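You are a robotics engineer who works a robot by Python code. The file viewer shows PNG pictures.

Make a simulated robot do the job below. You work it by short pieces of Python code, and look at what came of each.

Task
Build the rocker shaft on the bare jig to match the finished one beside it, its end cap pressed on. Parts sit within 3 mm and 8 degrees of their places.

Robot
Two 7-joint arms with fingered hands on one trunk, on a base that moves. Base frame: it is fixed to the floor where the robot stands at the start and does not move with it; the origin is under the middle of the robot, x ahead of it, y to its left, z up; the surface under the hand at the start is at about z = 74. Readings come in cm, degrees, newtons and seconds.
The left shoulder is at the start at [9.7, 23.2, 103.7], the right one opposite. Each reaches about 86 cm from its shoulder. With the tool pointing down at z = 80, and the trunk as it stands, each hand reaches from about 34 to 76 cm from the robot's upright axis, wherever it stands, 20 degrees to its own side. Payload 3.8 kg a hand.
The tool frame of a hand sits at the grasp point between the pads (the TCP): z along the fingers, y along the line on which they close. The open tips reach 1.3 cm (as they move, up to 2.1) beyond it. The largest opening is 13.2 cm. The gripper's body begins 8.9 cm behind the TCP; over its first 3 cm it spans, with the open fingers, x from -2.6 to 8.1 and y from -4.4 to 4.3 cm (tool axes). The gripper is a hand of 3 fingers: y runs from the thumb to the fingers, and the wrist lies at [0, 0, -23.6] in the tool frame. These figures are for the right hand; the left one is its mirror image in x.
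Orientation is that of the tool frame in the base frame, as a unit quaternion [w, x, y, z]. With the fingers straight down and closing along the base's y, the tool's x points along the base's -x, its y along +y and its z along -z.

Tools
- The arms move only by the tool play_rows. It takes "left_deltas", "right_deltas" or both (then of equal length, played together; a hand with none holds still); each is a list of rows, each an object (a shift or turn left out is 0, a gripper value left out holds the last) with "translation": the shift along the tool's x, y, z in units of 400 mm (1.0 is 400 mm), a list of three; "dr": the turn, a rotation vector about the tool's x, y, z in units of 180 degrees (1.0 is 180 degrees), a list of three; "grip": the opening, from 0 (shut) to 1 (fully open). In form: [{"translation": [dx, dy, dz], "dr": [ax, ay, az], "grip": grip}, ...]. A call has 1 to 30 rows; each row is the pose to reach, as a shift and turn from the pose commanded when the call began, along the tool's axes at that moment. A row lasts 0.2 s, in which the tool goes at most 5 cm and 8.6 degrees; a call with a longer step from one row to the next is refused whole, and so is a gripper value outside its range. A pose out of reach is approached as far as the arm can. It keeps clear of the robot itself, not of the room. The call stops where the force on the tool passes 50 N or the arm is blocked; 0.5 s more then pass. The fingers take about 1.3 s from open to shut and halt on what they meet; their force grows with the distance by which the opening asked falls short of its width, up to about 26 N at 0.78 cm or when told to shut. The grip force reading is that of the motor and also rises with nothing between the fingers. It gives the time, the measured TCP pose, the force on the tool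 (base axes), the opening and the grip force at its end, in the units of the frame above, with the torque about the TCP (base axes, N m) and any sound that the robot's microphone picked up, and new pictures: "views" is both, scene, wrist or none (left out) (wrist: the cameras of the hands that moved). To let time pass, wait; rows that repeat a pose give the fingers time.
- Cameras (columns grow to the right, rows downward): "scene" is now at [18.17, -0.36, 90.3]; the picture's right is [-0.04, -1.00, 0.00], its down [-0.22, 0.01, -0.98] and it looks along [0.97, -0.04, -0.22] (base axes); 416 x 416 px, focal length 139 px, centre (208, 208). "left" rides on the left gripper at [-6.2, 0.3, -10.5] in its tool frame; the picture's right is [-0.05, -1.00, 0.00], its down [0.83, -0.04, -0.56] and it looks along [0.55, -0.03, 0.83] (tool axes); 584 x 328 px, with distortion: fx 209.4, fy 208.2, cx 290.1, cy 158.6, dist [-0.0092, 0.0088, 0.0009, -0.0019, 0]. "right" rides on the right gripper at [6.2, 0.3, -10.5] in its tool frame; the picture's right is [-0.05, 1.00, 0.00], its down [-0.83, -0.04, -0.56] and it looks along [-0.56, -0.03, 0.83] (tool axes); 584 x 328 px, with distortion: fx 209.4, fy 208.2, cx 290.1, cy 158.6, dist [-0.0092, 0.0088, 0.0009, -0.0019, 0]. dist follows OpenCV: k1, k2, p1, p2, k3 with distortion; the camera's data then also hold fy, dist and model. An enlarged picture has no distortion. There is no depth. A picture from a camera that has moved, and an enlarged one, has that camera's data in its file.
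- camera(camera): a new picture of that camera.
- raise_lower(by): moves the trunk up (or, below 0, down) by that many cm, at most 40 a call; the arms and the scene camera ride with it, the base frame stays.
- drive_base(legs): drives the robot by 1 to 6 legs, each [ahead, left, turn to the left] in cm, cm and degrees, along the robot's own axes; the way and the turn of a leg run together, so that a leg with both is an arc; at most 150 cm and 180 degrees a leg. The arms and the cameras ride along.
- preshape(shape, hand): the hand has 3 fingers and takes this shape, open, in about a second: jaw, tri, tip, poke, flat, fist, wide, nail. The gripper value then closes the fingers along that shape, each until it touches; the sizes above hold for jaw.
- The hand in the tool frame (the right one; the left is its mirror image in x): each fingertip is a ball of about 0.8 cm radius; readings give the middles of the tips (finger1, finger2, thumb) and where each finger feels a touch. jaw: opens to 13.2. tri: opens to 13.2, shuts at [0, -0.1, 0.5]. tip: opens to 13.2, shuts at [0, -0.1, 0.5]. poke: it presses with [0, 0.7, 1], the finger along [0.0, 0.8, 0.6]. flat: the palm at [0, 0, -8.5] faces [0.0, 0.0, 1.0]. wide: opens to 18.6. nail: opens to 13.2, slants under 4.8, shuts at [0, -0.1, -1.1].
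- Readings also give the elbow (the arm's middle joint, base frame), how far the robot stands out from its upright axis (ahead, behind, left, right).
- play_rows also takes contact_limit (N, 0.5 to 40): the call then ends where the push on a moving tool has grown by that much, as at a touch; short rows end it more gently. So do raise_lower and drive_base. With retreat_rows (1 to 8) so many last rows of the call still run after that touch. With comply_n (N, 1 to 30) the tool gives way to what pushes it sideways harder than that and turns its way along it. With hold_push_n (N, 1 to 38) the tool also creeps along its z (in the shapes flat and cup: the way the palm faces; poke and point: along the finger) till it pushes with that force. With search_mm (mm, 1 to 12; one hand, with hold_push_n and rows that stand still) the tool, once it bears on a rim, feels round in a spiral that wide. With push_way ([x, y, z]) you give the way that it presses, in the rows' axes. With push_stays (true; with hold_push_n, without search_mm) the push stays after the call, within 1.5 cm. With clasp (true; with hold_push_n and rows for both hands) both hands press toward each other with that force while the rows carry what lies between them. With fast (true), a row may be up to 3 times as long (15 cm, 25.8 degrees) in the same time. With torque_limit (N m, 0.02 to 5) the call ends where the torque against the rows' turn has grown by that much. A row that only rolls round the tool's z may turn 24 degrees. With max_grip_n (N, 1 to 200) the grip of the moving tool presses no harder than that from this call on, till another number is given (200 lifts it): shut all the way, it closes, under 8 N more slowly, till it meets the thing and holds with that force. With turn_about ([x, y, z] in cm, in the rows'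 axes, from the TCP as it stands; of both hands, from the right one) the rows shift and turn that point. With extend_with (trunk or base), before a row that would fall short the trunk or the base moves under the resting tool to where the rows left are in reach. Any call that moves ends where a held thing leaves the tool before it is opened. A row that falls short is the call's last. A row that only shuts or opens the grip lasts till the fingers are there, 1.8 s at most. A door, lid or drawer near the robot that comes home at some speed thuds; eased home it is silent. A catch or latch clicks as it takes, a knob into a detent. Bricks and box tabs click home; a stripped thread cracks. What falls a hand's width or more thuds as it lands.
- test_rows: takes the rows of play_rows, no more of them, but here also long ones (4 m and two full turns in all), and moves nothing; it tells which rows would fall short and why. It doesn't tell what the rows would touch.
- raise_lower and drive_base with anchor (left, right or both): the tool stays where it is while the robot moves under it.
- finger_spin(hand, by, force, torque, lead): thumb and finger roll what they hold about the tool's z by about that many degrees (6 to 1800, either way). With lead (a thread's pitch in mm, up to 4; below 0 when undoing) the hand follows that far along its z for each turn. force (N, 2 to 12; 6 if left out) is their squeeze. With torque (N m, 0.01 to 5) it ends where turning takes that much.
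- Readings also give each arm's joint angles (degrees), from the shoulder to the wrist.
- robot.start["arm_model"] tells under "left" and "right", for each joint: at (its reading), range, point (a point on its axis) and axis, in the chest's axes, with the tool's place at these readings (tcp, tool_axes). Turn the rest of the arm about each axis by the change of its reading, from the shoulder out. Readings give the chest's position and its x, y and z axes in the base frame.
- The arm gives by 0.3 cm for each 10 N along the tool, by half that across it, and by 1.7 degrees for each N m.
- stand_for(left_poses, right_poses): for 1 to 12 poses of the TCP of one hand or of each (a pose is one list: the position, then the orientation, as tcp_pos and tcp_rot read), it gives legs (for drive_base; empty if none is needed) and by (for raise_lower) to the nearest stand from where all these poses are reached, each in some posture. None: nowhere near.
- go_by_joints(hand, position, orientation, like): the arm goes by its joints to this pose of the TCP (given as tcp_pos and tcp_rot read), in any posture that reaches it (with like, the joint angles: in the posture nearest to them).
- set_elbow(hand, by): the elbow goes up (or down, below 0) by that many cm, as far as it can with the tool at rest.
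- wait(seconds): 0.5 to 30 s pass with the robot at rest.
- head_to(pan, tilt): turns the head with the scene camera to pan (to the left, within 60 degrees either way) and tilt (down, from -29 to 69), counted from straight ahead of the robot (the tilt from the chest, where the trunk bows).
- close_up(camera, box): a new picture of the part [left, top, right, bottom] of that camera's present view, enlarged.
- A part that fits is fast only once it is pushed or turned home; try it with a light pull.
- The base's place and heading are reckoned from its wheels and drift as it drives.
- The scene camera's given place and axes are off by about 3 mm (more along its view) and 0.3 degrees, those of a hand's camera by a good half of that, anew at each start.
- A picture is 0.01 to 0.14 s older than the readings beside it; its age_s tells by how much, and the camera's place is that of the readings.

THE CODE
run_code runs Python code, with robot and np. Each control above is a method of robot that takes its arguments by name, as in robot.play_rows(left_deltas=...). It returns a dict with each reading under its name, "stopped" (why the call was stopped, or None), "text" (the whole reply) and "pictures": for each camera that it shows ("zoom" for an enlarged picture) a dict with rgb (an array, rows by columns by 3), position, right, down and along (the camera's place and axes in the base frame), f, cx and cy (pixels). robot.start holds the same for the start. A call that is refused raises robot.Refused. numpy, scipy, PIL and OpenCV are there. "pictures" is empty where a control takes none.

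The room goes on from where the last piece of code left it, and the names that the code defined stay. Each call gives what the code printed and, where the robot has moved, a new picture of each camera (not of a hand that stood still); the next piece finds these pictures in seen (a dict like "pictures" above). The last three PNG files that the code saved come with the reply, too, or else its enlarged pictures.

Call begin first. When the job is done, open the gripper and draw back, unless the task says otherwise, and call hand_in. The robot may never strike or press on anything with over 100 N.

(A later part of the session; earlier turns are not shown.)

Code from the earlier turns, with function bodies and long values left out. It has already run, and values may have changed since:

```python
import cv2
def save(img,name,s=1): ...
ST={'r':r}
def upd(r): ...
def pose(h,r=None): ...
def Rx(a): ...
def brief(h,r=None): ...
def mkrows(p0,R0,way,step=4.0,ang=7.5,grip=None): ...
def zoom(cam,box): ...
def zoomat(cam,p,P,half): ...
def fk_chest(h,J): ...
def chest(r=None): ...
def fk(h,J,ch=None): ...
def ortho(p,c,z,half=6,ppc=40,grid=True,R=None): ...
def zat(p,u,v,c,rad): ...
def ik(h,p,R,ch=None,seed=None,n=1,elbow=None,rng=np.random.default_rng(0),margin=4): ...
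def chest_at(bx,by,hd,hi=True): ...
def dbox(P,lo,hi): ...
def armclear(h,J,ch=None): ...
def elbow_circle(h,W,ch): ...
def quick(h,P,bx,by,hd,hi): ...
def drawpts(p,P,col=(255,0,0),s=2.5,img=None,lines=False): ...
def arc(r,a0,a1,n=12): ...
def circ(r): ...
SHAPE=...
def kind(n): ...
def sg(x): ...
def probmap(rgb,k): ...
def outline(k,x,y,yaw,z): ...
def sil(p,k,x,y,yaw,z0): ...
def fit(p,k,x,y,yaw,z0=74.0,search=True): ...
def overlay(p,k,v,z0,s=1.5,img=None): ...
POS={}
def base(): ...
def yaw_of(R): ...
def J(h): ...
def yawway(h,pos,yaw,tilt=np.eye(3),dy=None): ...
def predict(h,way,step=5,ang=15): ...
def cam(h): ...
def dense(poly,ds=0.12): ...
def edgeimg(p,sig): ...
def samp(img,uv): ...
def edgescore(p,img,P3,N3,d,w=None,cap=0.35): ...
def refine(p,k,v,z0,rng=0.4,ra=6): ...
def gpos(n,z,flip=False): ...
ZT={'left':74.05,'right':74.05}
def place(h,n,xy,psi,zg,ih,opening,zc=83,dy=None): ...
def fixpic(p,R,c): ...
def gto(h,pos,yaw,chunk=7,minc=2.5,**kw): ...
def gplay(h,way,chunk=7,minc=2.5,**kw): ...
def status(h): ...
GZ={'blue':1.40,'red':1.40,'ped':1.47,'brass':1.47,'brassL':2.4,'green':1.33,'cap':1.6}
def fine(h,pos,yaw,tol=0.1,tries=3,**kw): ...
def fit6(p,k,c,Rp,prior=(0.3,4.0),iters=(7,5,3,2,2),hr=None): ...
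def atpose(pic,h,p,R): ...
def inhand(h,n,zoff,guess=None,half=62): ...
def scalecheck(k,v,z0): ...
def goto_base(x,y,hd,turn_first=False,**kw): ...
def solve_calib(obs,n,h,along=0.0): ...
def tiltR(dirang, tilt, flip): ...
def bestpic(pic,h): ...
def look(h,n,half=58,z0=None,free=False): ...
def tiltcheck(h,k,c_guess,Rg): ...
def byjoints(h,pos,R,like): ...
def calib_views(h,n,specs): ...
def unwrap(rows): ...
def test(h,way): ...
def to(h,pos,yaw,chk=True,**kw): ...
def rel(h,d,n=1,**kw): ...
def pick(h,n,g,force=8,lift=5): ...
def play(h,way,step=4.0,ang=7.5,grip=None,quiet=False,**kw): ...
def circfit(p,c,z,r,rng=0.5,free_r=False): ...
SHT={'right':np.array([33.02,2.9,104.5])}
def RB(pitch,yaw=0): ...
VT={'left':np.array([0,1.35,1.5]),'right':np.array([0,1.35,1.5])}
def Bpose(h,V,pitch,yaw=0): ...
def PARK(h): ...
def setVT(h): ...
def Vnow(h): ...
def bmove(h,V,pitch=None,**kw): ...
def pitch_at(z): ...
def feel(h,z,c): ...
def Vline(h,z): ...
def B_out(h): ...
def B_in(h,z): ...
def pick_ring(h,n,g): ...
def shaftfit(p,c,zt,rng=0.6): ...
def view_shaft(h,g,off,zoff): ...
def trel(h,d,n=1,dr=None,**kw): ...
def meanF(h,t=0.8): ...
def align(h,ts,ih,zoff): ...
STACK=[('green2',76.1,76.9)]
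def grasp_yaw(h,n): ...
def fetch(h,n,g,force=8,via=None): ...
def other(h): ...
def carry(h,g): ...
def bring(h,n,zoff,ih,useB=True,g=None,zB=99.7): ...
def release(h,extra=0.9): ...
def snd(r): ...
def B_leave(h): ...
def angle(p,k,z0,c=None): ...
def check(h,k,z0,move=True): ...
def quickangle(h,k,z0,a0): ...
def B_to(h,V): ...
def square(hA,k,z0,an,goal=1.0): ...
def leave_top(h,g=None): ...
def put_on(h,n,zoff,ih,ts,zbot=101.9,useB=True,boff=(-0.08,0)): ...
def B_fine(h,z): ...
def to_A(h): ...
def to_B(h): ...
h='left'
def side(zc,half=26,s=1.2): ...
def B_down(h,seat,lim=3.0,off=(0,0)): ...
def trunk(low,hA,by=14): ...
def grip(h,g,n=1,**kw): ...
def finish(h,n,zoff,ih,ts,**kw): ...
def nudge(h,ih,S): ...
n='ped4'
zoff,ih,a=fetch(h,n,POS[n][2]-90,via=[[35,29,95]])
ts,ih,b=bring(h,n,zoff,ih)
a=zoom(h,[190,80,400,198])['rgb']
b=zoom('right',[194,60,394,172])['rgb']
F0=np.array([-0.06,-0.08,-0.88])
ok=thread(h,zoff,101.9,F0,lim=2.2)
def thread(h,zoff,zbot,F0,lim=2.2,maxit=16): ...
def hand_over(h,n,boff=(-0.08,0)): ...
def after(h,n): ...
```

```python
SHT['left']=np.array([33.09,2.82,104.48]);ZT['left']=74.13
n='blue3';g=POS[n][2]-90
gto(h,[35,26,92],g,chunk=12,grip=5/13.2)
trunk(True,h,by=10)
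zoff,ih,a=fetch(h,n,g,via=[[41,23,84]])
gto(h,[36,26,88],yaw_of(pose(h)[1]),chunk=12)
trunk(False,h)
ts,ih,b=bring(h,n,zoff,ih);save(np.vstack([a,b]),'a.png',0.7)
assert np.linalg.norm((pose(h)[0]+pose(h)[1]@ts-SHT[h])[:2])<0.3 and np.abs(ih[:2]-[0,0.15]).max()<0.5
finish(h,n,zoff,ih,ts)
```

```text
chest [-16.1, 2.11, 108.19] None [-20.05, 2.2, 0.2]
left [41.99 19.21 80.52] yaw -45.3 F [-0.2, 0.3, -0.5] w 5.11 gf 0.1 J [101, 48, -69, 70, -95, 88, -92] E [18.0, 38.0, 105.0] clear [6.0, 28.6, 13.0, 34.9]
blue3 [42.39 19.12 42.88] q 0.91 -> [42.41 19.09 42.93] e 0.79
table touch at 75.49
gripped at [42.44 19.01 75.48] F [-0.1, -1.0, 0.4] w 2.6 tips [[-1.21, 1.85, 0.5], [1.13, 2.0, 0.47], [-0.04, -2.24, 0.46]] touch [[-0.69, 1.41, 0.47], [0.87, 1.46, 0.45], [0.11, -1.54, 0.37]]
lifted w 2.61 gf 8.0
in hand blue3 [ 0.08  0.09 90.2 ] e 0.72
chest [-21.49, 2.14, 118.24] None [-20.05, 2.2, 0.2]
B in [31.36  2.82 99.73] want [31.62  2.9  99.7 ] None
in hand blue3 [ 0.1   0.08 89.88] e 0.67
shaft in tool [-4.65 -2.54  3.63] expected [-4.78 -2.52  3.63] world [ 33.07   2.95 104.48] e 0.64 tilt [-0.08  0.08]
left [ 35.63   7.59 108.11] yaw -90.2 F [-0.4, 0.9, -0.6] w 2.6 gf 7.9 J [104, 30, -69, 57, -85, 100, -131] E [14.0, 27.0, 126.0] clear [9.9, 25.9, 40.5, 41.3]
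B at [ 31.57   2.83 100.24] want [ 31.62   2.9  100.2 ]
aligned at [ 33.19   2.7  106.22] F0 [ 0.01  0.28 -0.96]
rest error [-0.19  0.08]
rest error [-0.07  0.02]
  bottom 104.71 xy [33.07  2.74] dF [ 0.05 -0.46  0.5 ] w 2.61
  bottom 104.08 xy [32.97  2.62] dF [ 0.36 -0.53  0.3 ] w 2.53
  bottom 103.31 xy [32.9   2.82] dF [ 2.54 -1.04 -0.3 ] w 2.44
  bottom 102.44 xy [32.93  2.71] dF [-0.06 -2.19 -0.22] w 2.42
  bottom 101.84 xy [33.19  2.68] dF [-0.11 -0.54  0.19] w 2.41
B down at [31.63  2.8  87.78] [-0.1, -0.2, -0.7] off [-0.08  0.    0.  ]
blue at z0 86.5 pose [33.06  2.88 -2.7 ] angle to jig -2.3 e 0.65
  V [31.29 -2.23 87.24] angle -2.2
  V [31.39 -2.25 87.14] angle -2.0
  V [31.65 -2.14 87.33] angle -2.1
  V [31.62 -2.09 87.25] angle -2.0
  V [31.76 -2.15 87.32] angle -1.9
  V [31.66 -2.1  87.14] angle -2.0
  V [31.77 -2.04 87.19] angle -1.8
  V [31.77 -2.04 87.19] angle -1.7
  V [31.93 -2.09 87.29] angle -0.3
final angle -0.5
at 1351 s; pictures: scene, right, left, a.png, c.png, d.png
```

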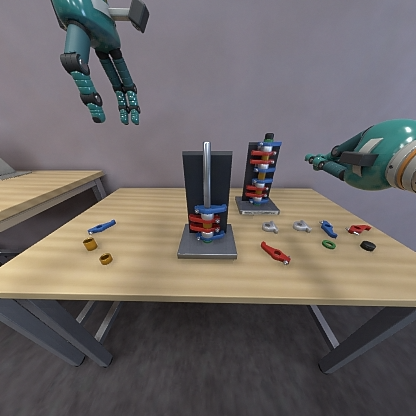

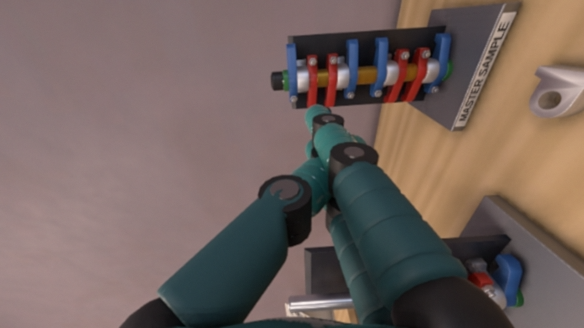

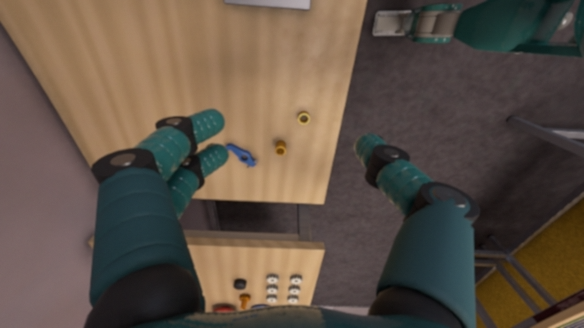

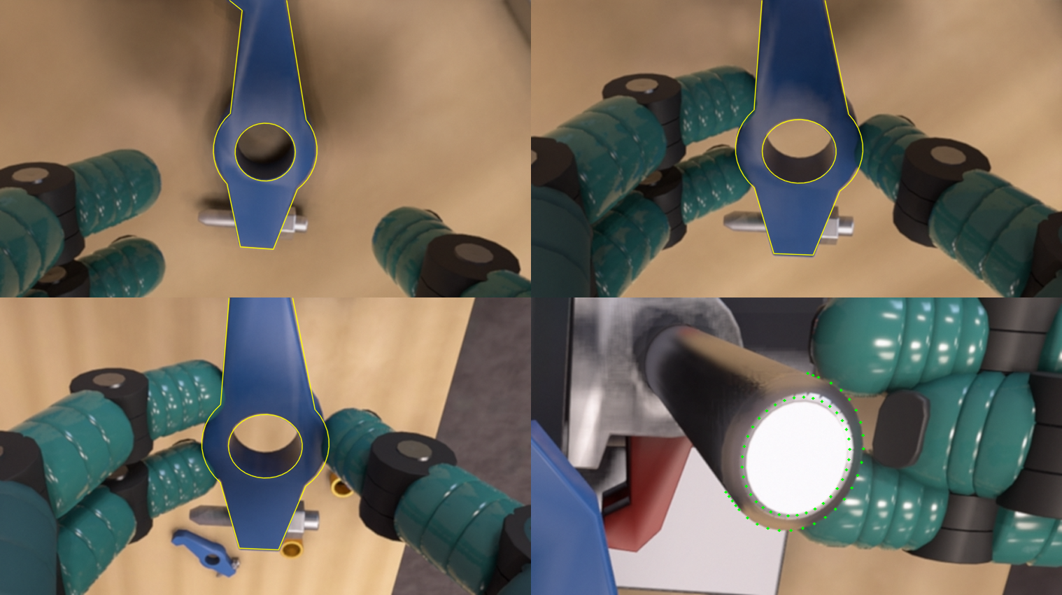

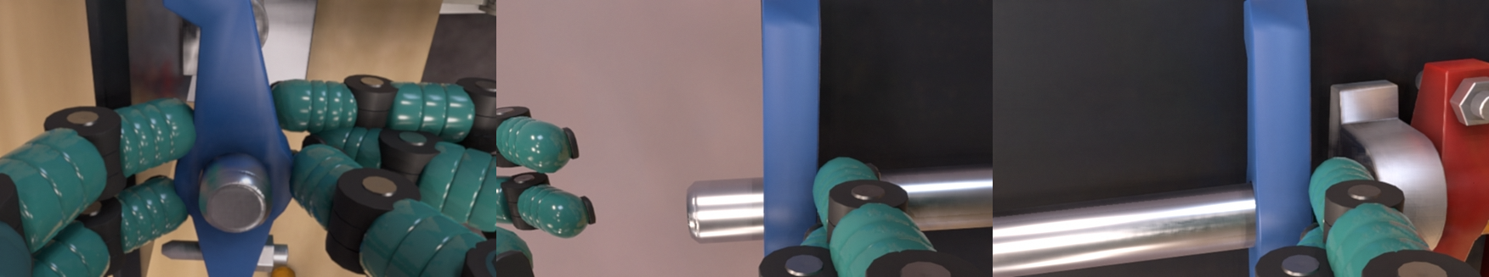

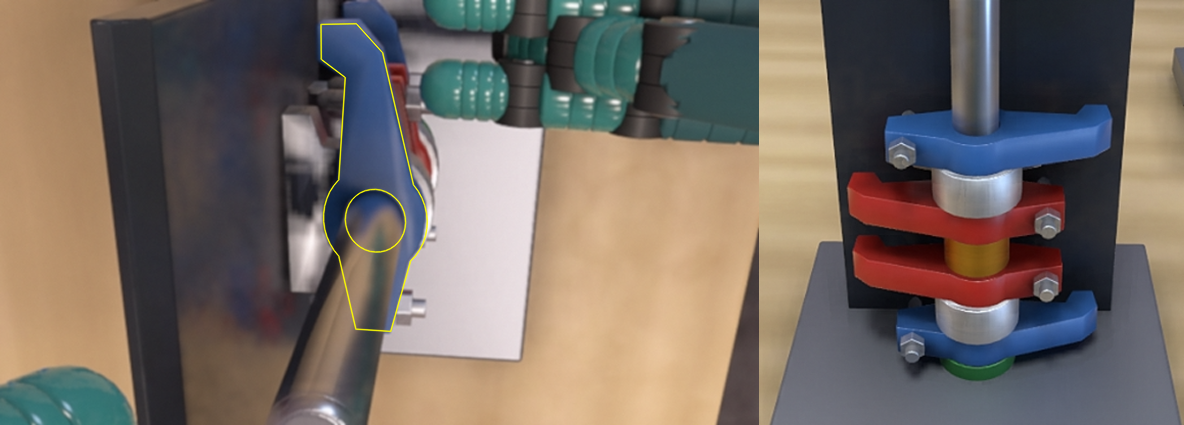

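```python
upd(robot.wait(seconds=0.5));print(ST['r']['right_fingertips'],VT['right'])
n='brassL';GZ['brassL']=2.0
zoff,ih,a=fetch(h,n,-60,via=[[31,36,95]]);print(zoff)
ts,ih,b=bring(h,n,zoff,ih);save(np.vstack([a,b]),'a.png',0.7);print(VT['right'],ST['r']['right_fingertips'])
save(zoom('right',[150,60,394,197])['rgb'],'b.png',1.2)
```

```text
[[1.21, 1.56, 1.56], [-1.12, 1.63, 1.61], [0.01, 3.29, -0.51]] [0.   2.37 1.69]
left [31.14 38.93 82.47] yaw -60.1 F [-0.9, 1.2, 0.4] w 4.33 gf 0.0 J [68, 64, -72, 77, -93, 74, -123] E [4.0, 49.0, 115.0] clear [24.6, 51.0, 14.9, 45.8]
brassL [31.76 38.99  0.  ] q 0.60 -> [31.53 39.26  0.  ] e 0.91
gripped at [31.58 39.09 76.22] F [-0.7, -0.5, 0.1] w 1.78 tips [[-1.15, 1.66, 0.51], [1.16, 1.89, 0.66], [0.03, -1.76, 0.44]] touch [[-0.6, 1.22, 0.51], [0.85, 1.37, 0.5], [0.01, -1.1, 0.37]]
lifted w 1.72 gf 7.8
in hand brassL [0.16 0.18 0.  ] e 0.73
2.0799999999999983
B in [31.45  3.02 99.8 ] want [31.62  2.9  99.7 ] None
in hand brassL [0.16 0.21 0.  ] e 0.74
shaft in tool [-4.47  0.14  4.14] expected [-4.46  0.09  4.14] world [ 33.14   2.81 104.48] e 0.68 tilt [-0.08  0.24]
left [ 33.01   7.26 108.64] yaw -90.0 F [-0.1, -0.3, -1.1] w 1.76 gf 7.8 J [103, 33, -67, 66, -84, 102, -124] E [14.0, 29.0, 126.0] clear [10.6, 27.7, 41.2, 44.0]
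[0.   1.59 1.58] [[1.21, 1.56, 1.56], [-1.12, 1.63, 1.61], [0.01, 3.29, -0.51]]
at 1376 s; pictures: scene, right, left, a.png, b.png
```

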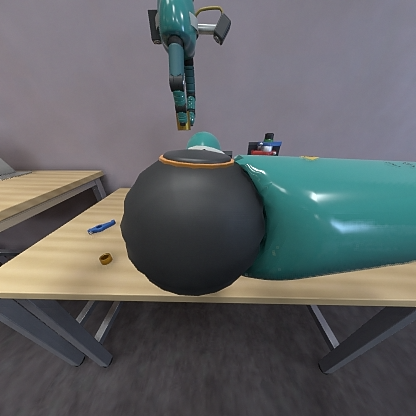

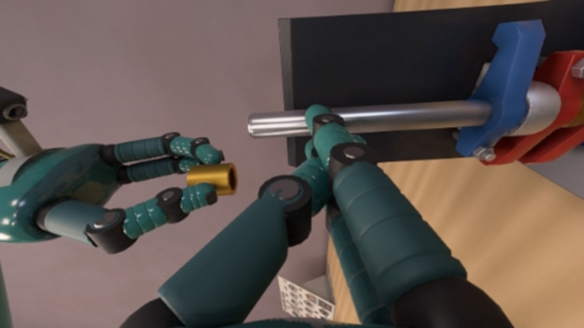

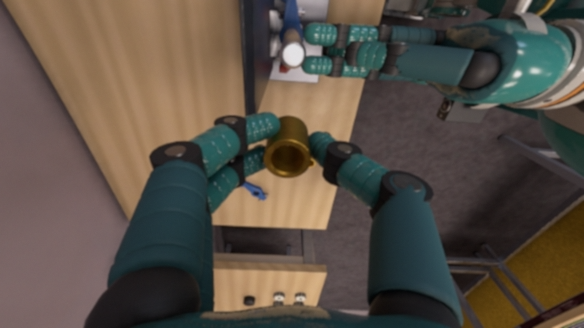

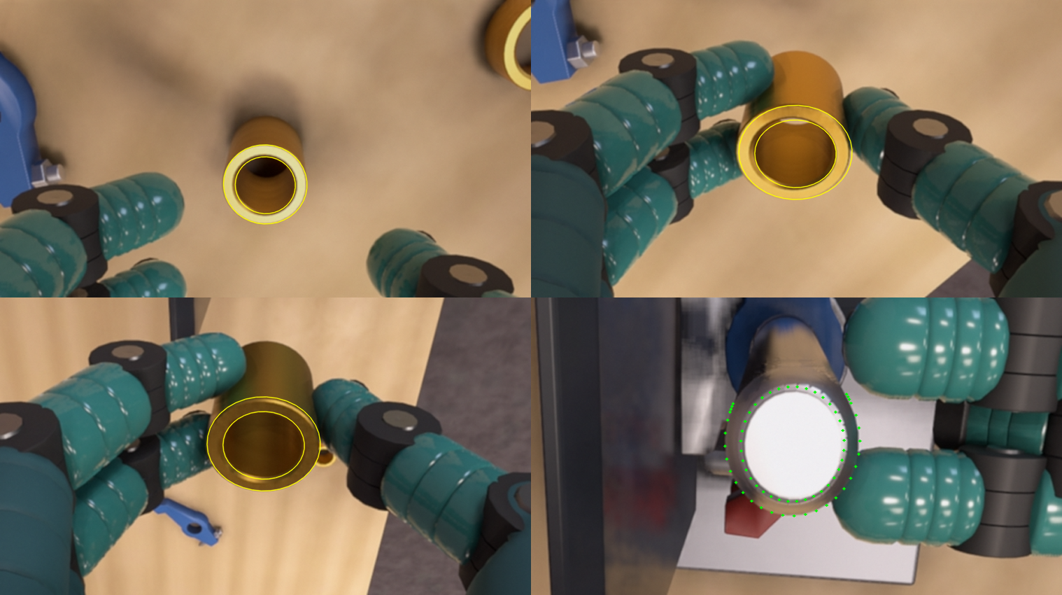

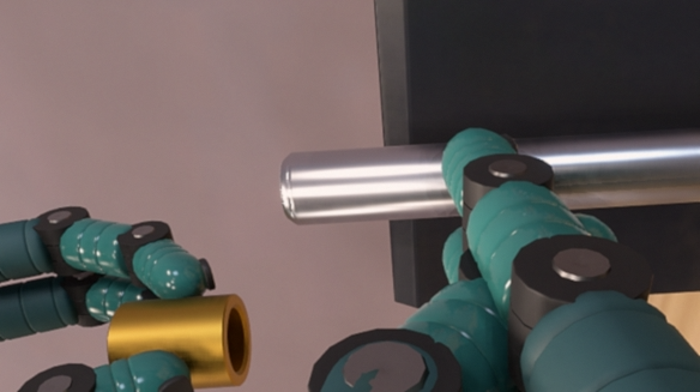

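```python
finish(h,n,zoff,ih,ts)
```

```text
B at [ 31.56   2.95 100.03] want [ 31.62   2.9  100.2 ]
aligned at [ 32.8    2.31 107.  ] F0 [ 0.   -0.25 -0.67]
rest error [0.1  0.34]
rest error [0.08 0.04]
  bottom 104.99 xy [32.83  2.61] dF [-0.02  0.28 -0.21] w 1.73
  bottom 103.52 xy [32.76  2.6 ] dF [ 0.56  0.33 -0.36] w 1.77
  bottom 102.32 xy [32.69  2.7 ] dF [ 1.76  0.09 -0.32] w 1.76
  bottom 101.89 xy [32.75  2.66] dF [0.25 0.46 0.06] w 1.76
  B feels [-1.78 -0.81 -1.2 ] at [31.68  3.   96.49] True
  B feels [-1.6  -0.63 -0.33] at [31.55  2.92 89.78] False
  B feels [-1.99  0.14 -0.85] at [31.53  2.89 89.12] False
B down at [31.53  2.89 89.12] [-3.1, -1.1, -0.6] off [-0.08 -0.03  0.  ]
at 1418 s; pictures: scene, right, left, c.png, d.png
```

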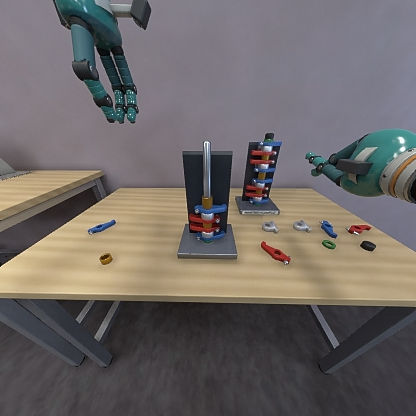

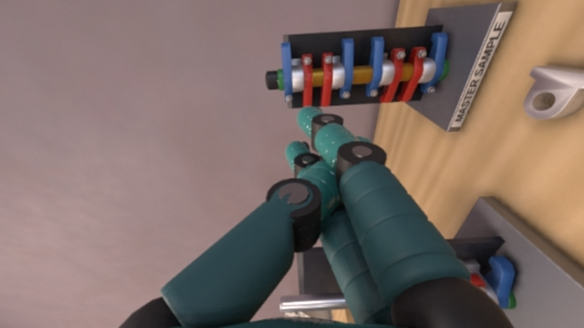

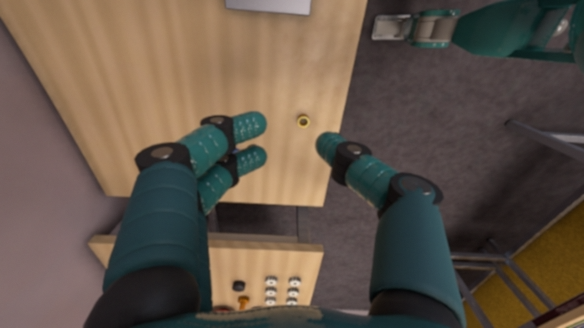

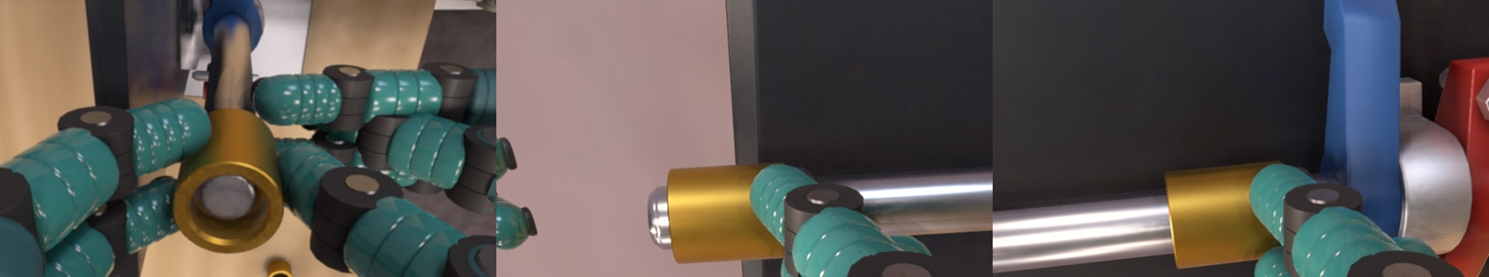

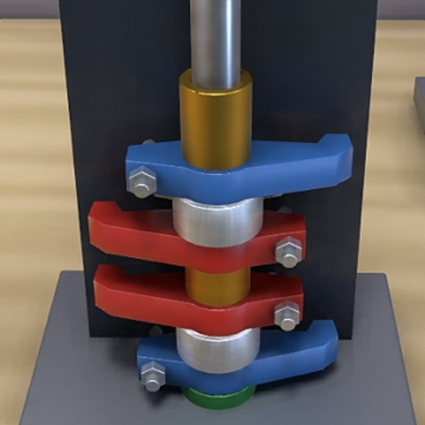

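```python
for i in range(3):
    upd(robot.wait(seconds=3));print(ST['r']['right_fingertips'],ST['r']['right_grasp_force'])
s=cam('scene');z=zoomat('scene',s,pose('right')[0],36);save(z['rgb'],'a.png',1.2)
```

```text
[[1.25, 1.13, 1.42], [-1.2, 0.27, 1.28], [-0.05, 3.63, -0.76]] 0.1
[[1.25, 1.13, 1.42], [-1.2, 0.27, 1.28], [-0.05, 3.63, -0.76]] 0.1
[[1.25, 1.13, 1.42], [-1.2, 0.27, 1.28], [-0.05, 3.63, -0.76]] 0.0
at 1427 s; pictures: scene, a.png
```

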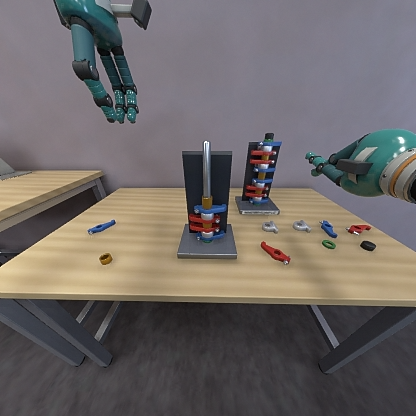

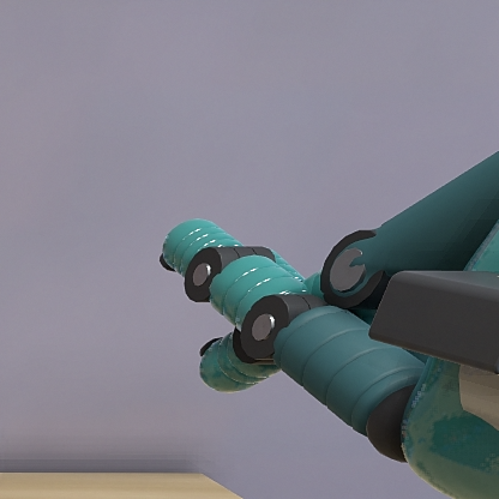

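```python
def B_reset(h):
    for i in range(3):
        upd(robot.preshape(shape='jaw',hand=h));upd(robot.preshape(shape='flat',hand=h));upd(robot.wait(seconds=1))
        t=np.array(ST['r'][h+'_fingertips']);print('flat',t.tolist())
        if abs(t[0,1]-t[1,1])<0.25 and t[2,2]<0.45: break
    else: raise RuntimeError('flat shape')
    setVT(h)
B_reset('right')
n='blue4';g=POS[n][2]-90
gto(h,[33,38,92],g,chunk=12,grip=5/13.2)
trunk(True,h,by=10)
zoff,ih,a=fetch(h,n,g)
gto(h,[33,34,88],yaw_of(pose(h)[1]),chunk=12)
trunk(False,h)
ts,ih,b=bring(h,n,zoff,ih);save(np.vstack([a,b]),'a.png',0.7)
assert np.linalg.norm((pose(h)[0]+pose(h)[1]@ts-SHT[h])[:2])<0.3 and np.abs(ih[:2]-[0,0.15]).max()<0.5
finish(h,n,zoff,ih,ts);print(ST['r']['right_fingertips'])
```

```text
flat [[1.22, 1.99, 1.63], [-1.22, 1.89, 1.61], [-0.03, 3.5, -0.79]]
chest [-16.08, 2.09, 108.4] None [-20.05, 2.2, 0.2]
left [40.33 42.83 80.57] yaw -45.6 F [-0.7, -0.2, -0.1] w 4.94 gf 0.0 J [89, 70, -61, 66, -92, 86, -119] E [11.0, 48.0, 106.0] clear [28.8, 51.6, 13.0, 36.4]
blue4 [40.57 42.95 43.14] q 0.92 -> [40.57 42.94 43.16] e 0.81
table touch at 75.50
gripped at [40.64 42.95 75.59] F [-0.7, -0.6, -0.4] w 2.42 tips [[-1.2, 2.22, 0.43], [1.22, 2.24, 0.49], [0.01, -2.07, 0.42]] touch [[-0.82, 1.69, 0.51], [0.79, 1.7, 0.47], [0.06, -1.32, 0.4]]
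lifted w 2.42 gf 8.2
in hand blue4 [-0.06  0.29 88.63] e 0.71
chest [-21.72, 2.11, 118.36] None [-20.06, 2.2, 0.2]
B in [31.67  2.68 99.83] want [31.62  2.9  99.7 ] stopped in row 6 (right hand): the force on the tool changed by as much as was asked; the commanded pose now lies on the row's line, as far along as the tool got
in hand blue4 [-0.07  0.25 87.99] e 0.65
shaft in tool [-4.66 -2.46  3.35] expected [-4.62 -2.68  3.35] world [ 33.31   2.78 104.48] e 0.64 tilt [0. 0.]
left [ 35.7    7.48 107.83] yaw -89.2 F [0.6, -0.9, -0.6] w 2.35 gf 7.9 J [102, 30, -66, 57, -87, 101, -130] E [14.0, 28.0, 125.0] clear [9.6, 25.8, 40.2, 41.5]
B touched
B at [ 31.59   2.94 100.22] want [ 31.62   2.9  100.2 ]
aligned at [ 32.84   2.96 106.22] F0 [-0.11 -0.09 -0.43]
rest error [ 0.11 -0.09]
rest error [-0.03  0.06]
  bottom 104.86 xy [32.98  2.82] dF [ 0.02  0.13 -0.29] w 2.57
  bottom 104.13 xy [32.88  2.78] dF [-0.94  0.52  0.08] w 2.46
  bottom 103.96 xy [32.84  2.81] dF [-0.43  0.9  -0.35] w 2.45
  bottom 103.10 xy [32.83  2.9 ] dF [-0.67 -1.46 -0.58] w 2.45
  bottom 101.71 xy [32.88  2.86] dF [-0.35  0.5  -0.08] w 2.43
B down at [31.56  2.9  92.24] [0.3, -0.4, -0.9] off [-0.08  0.    0.  ]
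blue at z0 91.10000000000001 pose [ 33.08   2.85 -10.04] angle to jig -9.6 e 0.60
  V [30.93 -1.95 91.79] angle -9.4
  V [31.11 -1.8  91.86] angle -9.6
  V [31.19 -1.94 91.74] angle -9.4
  V [31.32 -1.92 91.62] angle -9.0
  V [31.48 -1.87 91.83] angle -6.2
  V [31.61 -1.95 91.82] angle -4.6
  V [31.69 -1.75 91.77] angle -1.7
  V [31.75 -1.77 91.72] angle -1.6
  V [31.8  -1.81 91.61] angle -1.7
  V [31.8  -1.81 91.6 ] angle -1.6
  V [31.79 -1.82 91.74] angle -1.2
  V [31.92 -1.79 91.7 ] angle 2.0
final angle -1.0
[[1.17, 1.79, 1.65], [-1.21, 1.91, 1.59], [-0.02, 3.49, -0.69]]
at 1528 s; pictures: scene, right, left, a.png, c.png, d.png
```

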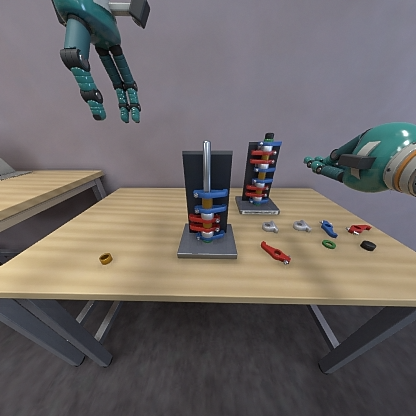

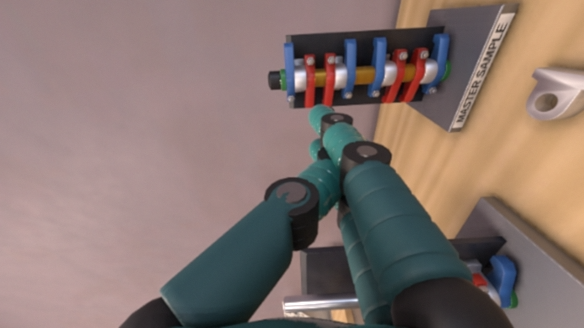

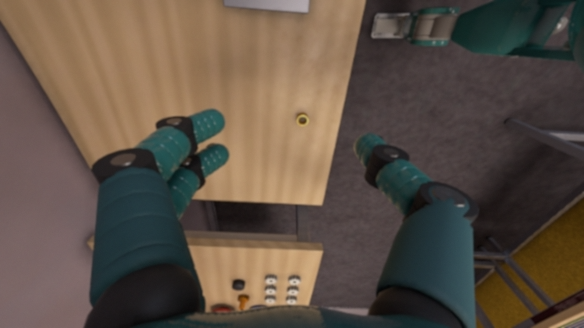

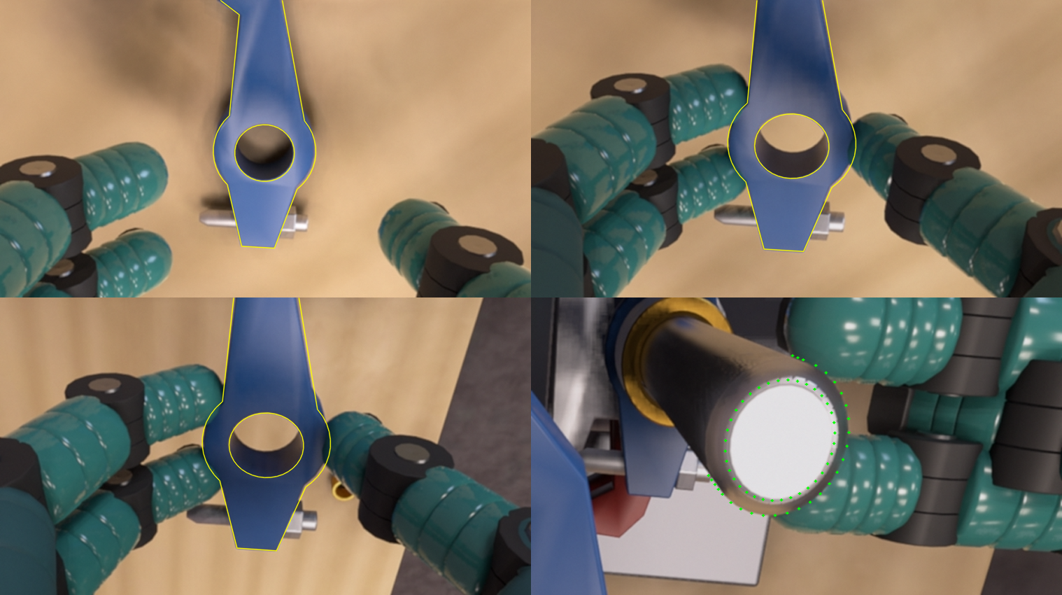

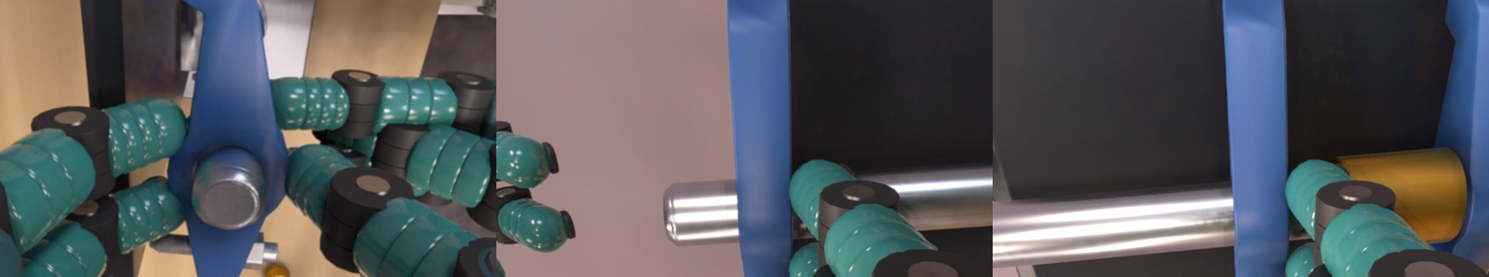

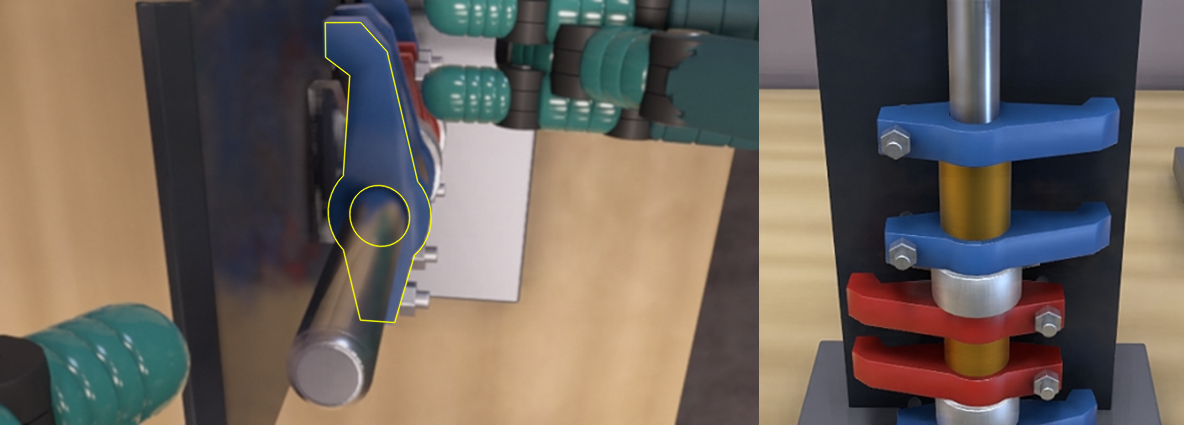

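```python
play('right',[Bpose('right',[35,-36,104],2)],step=3,quiet=True)
n='brass2'
zoff,ih,a=fetch(h,n,-45,via=[[26,30,95]])
gto(h,[21,14,81],-45,chunk=10);gto(h,[21,-3,81],-45,chunk=9);status(h)
b=place(h,n,(21.3,-7),-45,ZT[h]+zoff,ih,4.4,zc=80.5)
save(np.hstack([a[:,759:],b]),'a.png',0.8)
gto(h,[20,12,86],-30,chunk=10);gto(h,[24,28,100],0,chunk=12)
to_B('left');to_A('right')
```

```text
left [26.27 31.45 80.66] yaw -45.2 F [0.2, 0.9, -0.5] w 4.46 gf 0.1 J [68, 64, -76, 94, -98, 71, -91] E [4.0, 49.0, 114.0] clear [18.0, 47.0, 13.2, 50.8]
brass2 [26.64 31.37  0.  ] q 0.69 -> [26.64 31.34  0.  ] e 0.86
table touch at 75.44
gripped at [26.48 31.3  75.51] F [-0.3, -0.6, 0.2] w 1.81 tips [[-1.23, 1.66, 0.55], [1.17, 1.79, 0.68], [-0.01, -1.75, 0.44]] touch [[-0.77, 1.14, 0.49], [0.75, 1.17, 0.58], [0.03, -1.13, 0.4]]
lifted w 1.81 gf 6.8
in hand brass2 [-0.03  0.15  0.  ] e 0.68
left [21.27 -3.48 80.72] yaw -45.2 F [-0.1, 0.4, -0.4] w 1.83 gf 7.2 J [80, 17, -78, 81, -106, 82, -55] E [13.0, 25.0, 110.0] clear [5.8, 29.4, 13.4, 55.8]
left [20.93 -6.76 80.8 ] yaw -45.2 F [-0.3, 0.9, -1.1] w 1.83 gf 7.6 J [81, 12, -78, 75, -106, 82, -56] E [13.0, 21.0, 109.0] clear [6.5, 28.9, 13.3, 56.0]
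set down at 75.5 picked at 75.57
brass2 [21.35 -6.83  0.  ] q 0.74 -> [21.33 -6.85  0.  ] e 0.88
to [ 39. 104. -54. 124. -32. -41. -49.] clear {'jig': 28.0, 'sample': 54.5, 'table': 32.4, 'wall': 48.1} tcp clear 25.5
left [ 33.39  44.91 110.48] yaw 84.7 F [-0.6, 0.9, 0.1] w 0.0 gf 0.0 J [43, 103, -60, 123, -33, -42, -49] E [-14.0, 58.0, 125.0] clear [33.0, 61.2, 32.4, 55.1]
[[-1.23, 2.53, 1.7], [1.19, 2.39, 1.57], [-0.01, 2.18, 0.11]]
left [ 31.27  26.75 104.53] yaw 94.5 F [0.3, -0.3, -0.2] w 0.0 gf 0.1 J [48, 73, -66, 135, -28, -73, -79] E [-4.0, 54.0, 112.0] clear [16.7, 47.4, 26.4, 57.3]
to [ 96.  83. -78.  79. -76.  97. -72.] clear {'jig': 26.9, 'sample': 22.8, 'table': 31.5, 'wall': 47.8} tcp clear 17.8
right [ 27.89 -40.95 110.86] yaw 179.9 F [-0.6, -0.3, 0.9] w 0.03 gf 0.0 J [96, 84, -76, 80, -76, 98, -71] E [-1.0, -48.0, 129.0] clear [37.2, 30.3, 43.4, 49.6]
at 1578 s; pictures: scene, right, left, a.png
```

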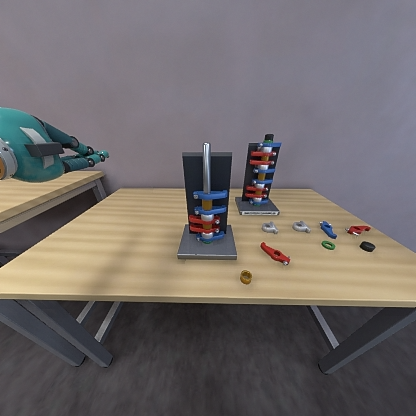

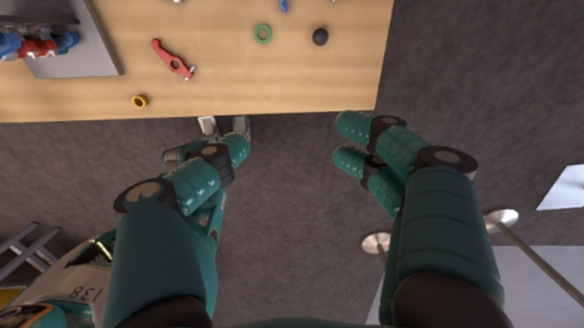

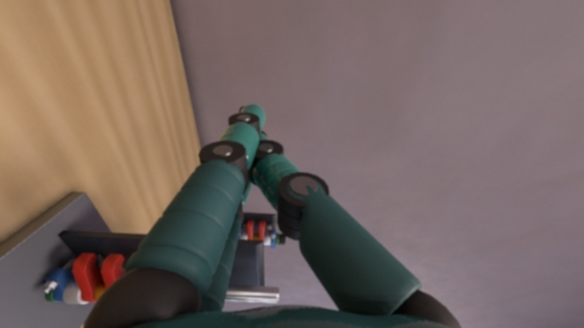

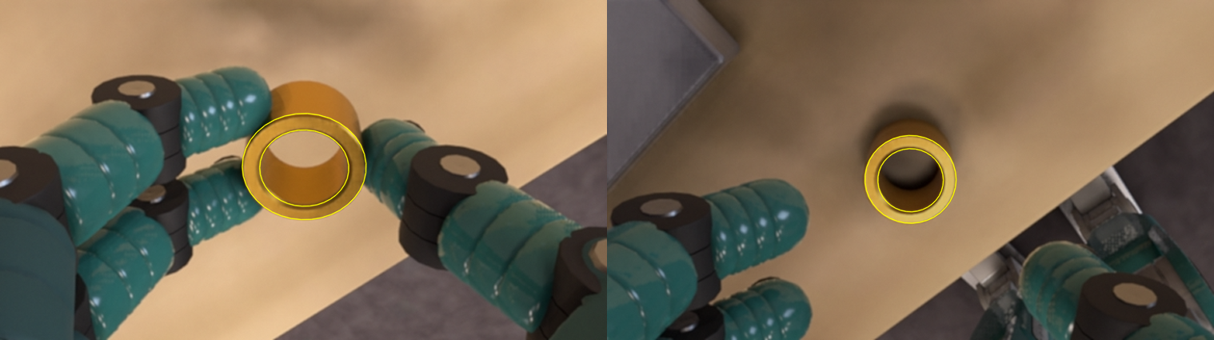

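```python
h='right';n='ped2';g=POS[n][2]-90
gto(h,[33,-24,92],g,chunk=12,grip=6.2/13.2)
trunk(True,h,by=10)
zoff,ih,a=fetch(h,n,g,via=[[40,-21,84]])
gto(h,[34,-23,88],yaw_of(pose(h)[1]),chunk=12)
trunk(False,h)
ts,ih,b=bring(h,n,zoff,ih);save(np.vstack([a,b]),'a.png',0.7)
assert np.linalg.norm((pose(h)[0]+pose(h)[1]@ts-SHT[h])[:2])<0.3 and np.abs(ih[:2]-[0,-0.58]).max()<0.5
finish(h,n,zoff,ih,ts);print(ST['r']['left_fingertips'])
```

```text
chest [-16.09, 2.13, 108.65] None [-20.05, 2.2, 0.2]
right [ 41.4  -19.76  80.29] yaw 179.2 F [0.1, 0.5, 0.3] w 6.16 gf 0.0 J [101, 56, -75, 74, -90, 83, -49] E [17.0, -37.0, 107.0] clear [11.9, 8.1, 12.9, 35.6]
ped2 [ 41.02 -19.12 -90.65] q 0.82 -> [ 41.23 -19.08 -90.28] e 0.88
table touch at 75.50
gripped at [ 41.39 -19.71  75.49] F [0.5, 0.6, 0.4] w 4.32 tips [[1.16, 2.9, 0.47], [-1.16, 2.99, 0.56], [-0.01, -2.98, 0.47]] touch [[1.09, 2.3, 0.53], [-1.24, 2.4, 0.47], [-0.17, -2.27, 0.35]]
lifted w 4.32 gf 7.9
in hand ped2 [-0.21 -0.56 92.14] e 0.68
chest [-21.86, 2.12, 118.4] None [-20.06, 2.2, 0.2]
B in [31.72  2.91 99.71] want [31.6   2.86 99.7 ] None
in hand ped2 [-0.21 -0.59 90.81] e 0.73
shaft in tool [ 4.74 -1.34  3.61] expected [ 4.7  -1.46  3.61] world [ 33.14   2.93 104.5 ] e 0.63 tilt [-0.41 -0.24]
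right [ 34.4   -1.82 108.12] yaw -91.3 F [-0.2, -0.9, -0.9] w 4.22 gf 8.5 J [105, 31, -72, 60, -81, 99, -127] E [14.0, -23.0, 127.0] clear [10.2, 22.0, 40.8, 42.4]
B at [ 31.54   2.78 100.17] want [ 31.6    2.86 100.2 ]
aligned at [ 33.79   3.   106.56] F0 [ 0.18  0.23 -0.43]
rest error [-0.11  0.11]
rest error [-0.11  0.11]
rest error [ 0.12 -0.08]
  bottom 105.14 xy [33.57  3.19] dF [-0.01  0.18 -0.27] w 4.27
  bottom 103.33 xy [33.68  3.01] dF [-0.58 -0.8  -0.38] w 4.29
  bottom 101.86 xy [33.69  3.03] dF [-0.63 -1.71 -0.55] w 4.29
  bottom 101.88 xy [33.59  3.05] dF [-0.2  -0.01  0.11] w 4.29
B down at [31.71  2.77 93.57] [0.1, 0.4, -0.3] off [-0.08  0.    0.  ]
ped at z0 92.50000000000001 pose [33.14  2.8   0.24] angle to jig 0.6 e 0.67
[[-1.21, 2.35, 1.8], [1.19, 2.39, 1.57], [0.03, 2.53, 0.01]]
at 1661 s; pictures: scene, right, left, a.png, c.png, d.png
```

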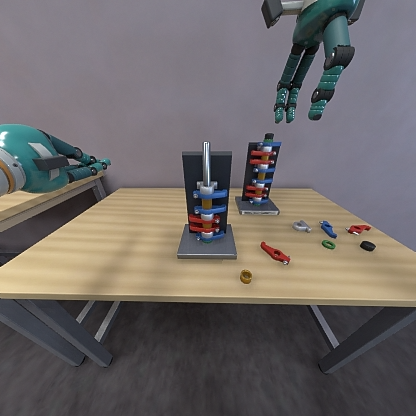

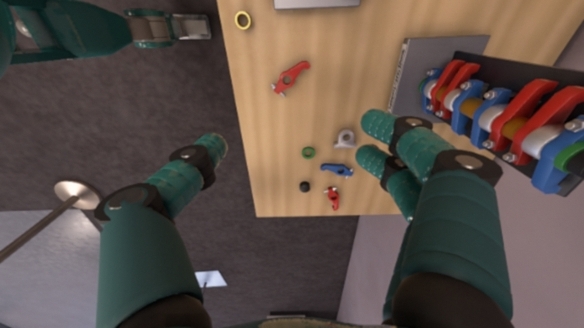

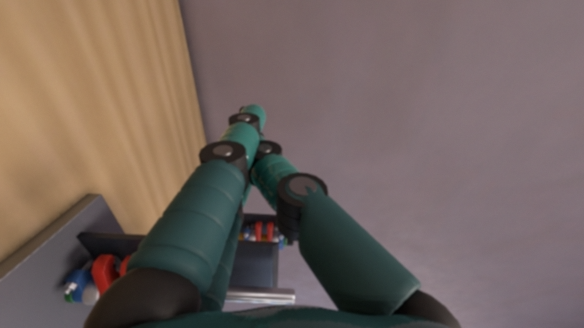

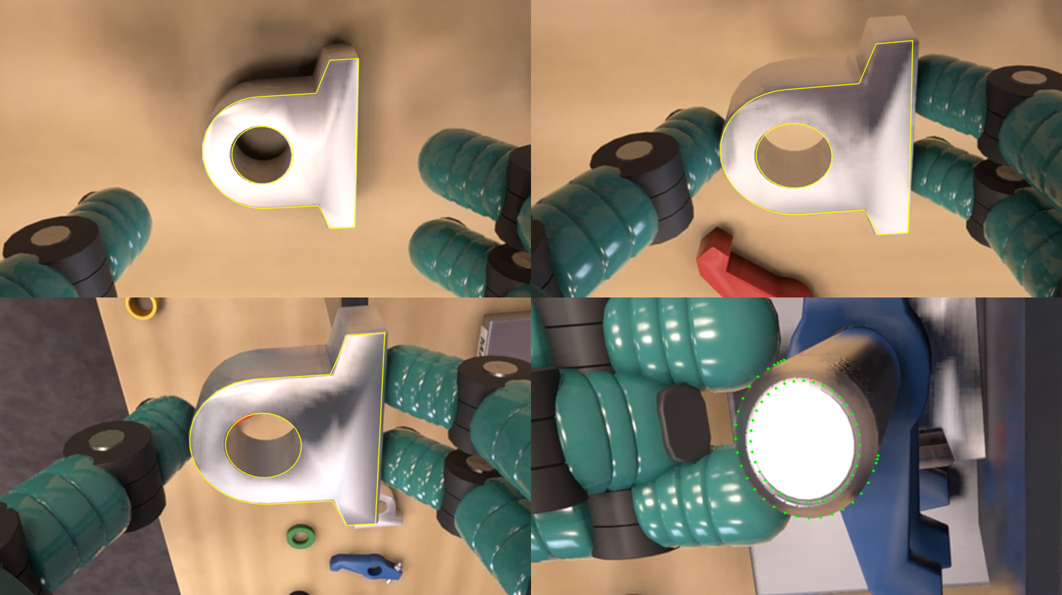

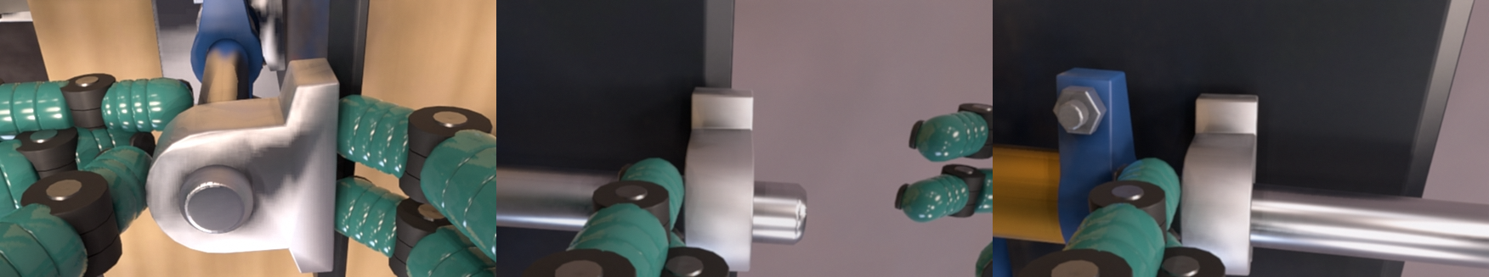

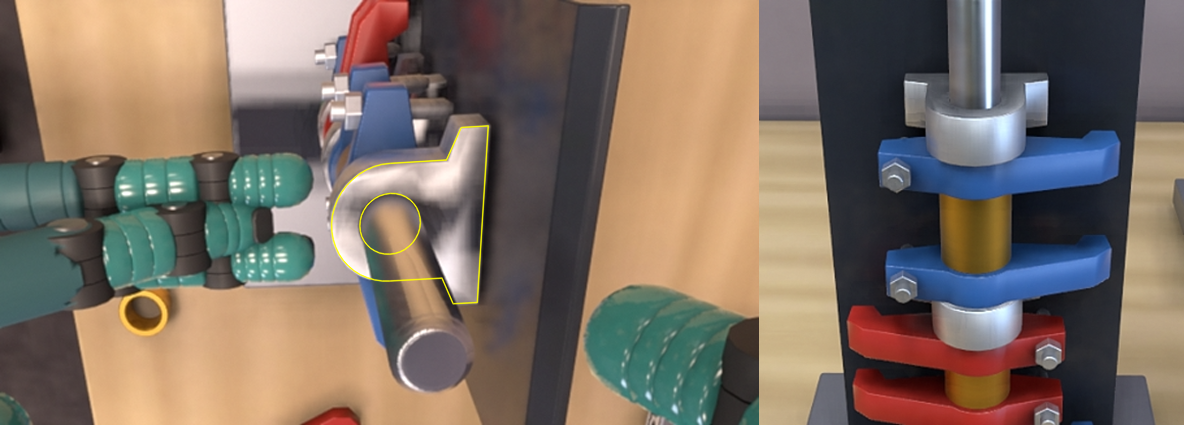

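```python
n='red2';g=POS[n][2]-90
zoff,ih,a=fetch(h,n,g,via=[[28,-19,95]])
ts,ih,b=bring(h,n,zoff,ih);save(np.vstack([a,b]),'a.png',0.7)
assert np.linalg.norm((pose(h)[0]+pose(h)[1]@ts-SHT[h])[:2])<0.3 and np.abs(ih[:2]-[0,0.15]).max()<0.5
finish(h,n,zoff,ih,ts);print(ST['r']['left_fingertips'])
```

```text
right [ 28.55 -17.52  80.29] yaw -135.6 F [0.4, 0.5, 1.1] w 5.06 gf 0.1 J [74, 50, -81, 87, -98, 72, -81] E [9.0, -38.0, 114.0] clear [9.2, 21.0, 12.8, 48.5]
red2 [ 28.48 -17.35 -45.41] q 0.97 -> [ 28.48 -17.33 -45.12] e 0.77
table touch at 75.62
gripped at [ 28.23 -17.46  75.83] F [-0.2, 0.1, 0.1] w 2.57 tips [[1.22, 2.1, 0.47], [-1.21, 1.86, 0.46], [-0.04, -2.16, 0.44]] touch [[0.96, 1.47, 0.48], [-0.73, 1.41, 0.51], [0.27, -1.36, 0.42]]
lifted w 2.48 gf 8.1
in hand red2 [ 0.36  0.17 90.44] e 0.68
B in [31.59  2.82 99.77] want [31.6   2.86 99.7 ] stopped in row 11 (left hand): the force on the tool changed by as much as was asked; the commanded pose now lies on the row's line, as far along as the tool got
in hand red2 [ 0.37  0.16 90.86] e 0.68
shaft in tool [ 4.69 -2.52  3.44] expected [ 4.7  -2.7   3.44] world [ 33.2    2.89 104.5 ] e 0.73 tilt [ 0.16 -0.16]
right [ 35.6   -1.85 107.96] yaw -91.3 F [0.0, 0.6, -0.9] w 2.5 gf 7.9 J [104, 29, -70, 55, -84, 100, -129] E [14.0, -22.0, 126.0] clear [9.8, 21.1, 40.4, 41.5]
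B touched
B at [ 31.51   2.82 100.59] want [ 31.6    2.86 100.2 ]
aligned at [ 32.93   2.33 106.82] F0 [-0.09  0.01 -0.8 ]
rest error [0.01 0.2 ]
rest error [0.01 0.05]
  bottom 105.36 xy [32.93  2.48] dF [ 0.04  0.02 -0.06] w 2.5
  bottom 102.61 xy [32.91  2.63] dF [ 0.37 -0.08  0.04] w 2.5
  bottom 101.90 xy [32.85  2.6 ] dF [0.18 0.01 0.54] w 2.5
B down at [31.56  2.92 95.55] [0.2, 0.2, -0.4] off [-0.08  0.    0.  ]
red at z0 94.30000000000001 pose [ 33.08   2.81 -12.31] angle to jig -11.9 e 0.66
  V [29.88 -0.43 95.06] angle -11.9
  V [29.96 -0.49 95.  ] angle -12.0
  V [29.99 -0.53 95.09] angle -11.9
  V [30.1  -0.48 95.13] angle -9.1
  V [30.17 -0.63 95.14] angle -6.7
  V [30.31 -0.58 95.17] angle -4.4
  V [30.55 -0.56 95.1 ] angle -0.6
final angle -0.4
[[-1.12, 2.24, 1.56], [1.19, 2.1, 1.54], [0.0, 2.63, -0.02]]
at 1739 s; pictures: scene, right, left, a.png, c.png, d.png
```

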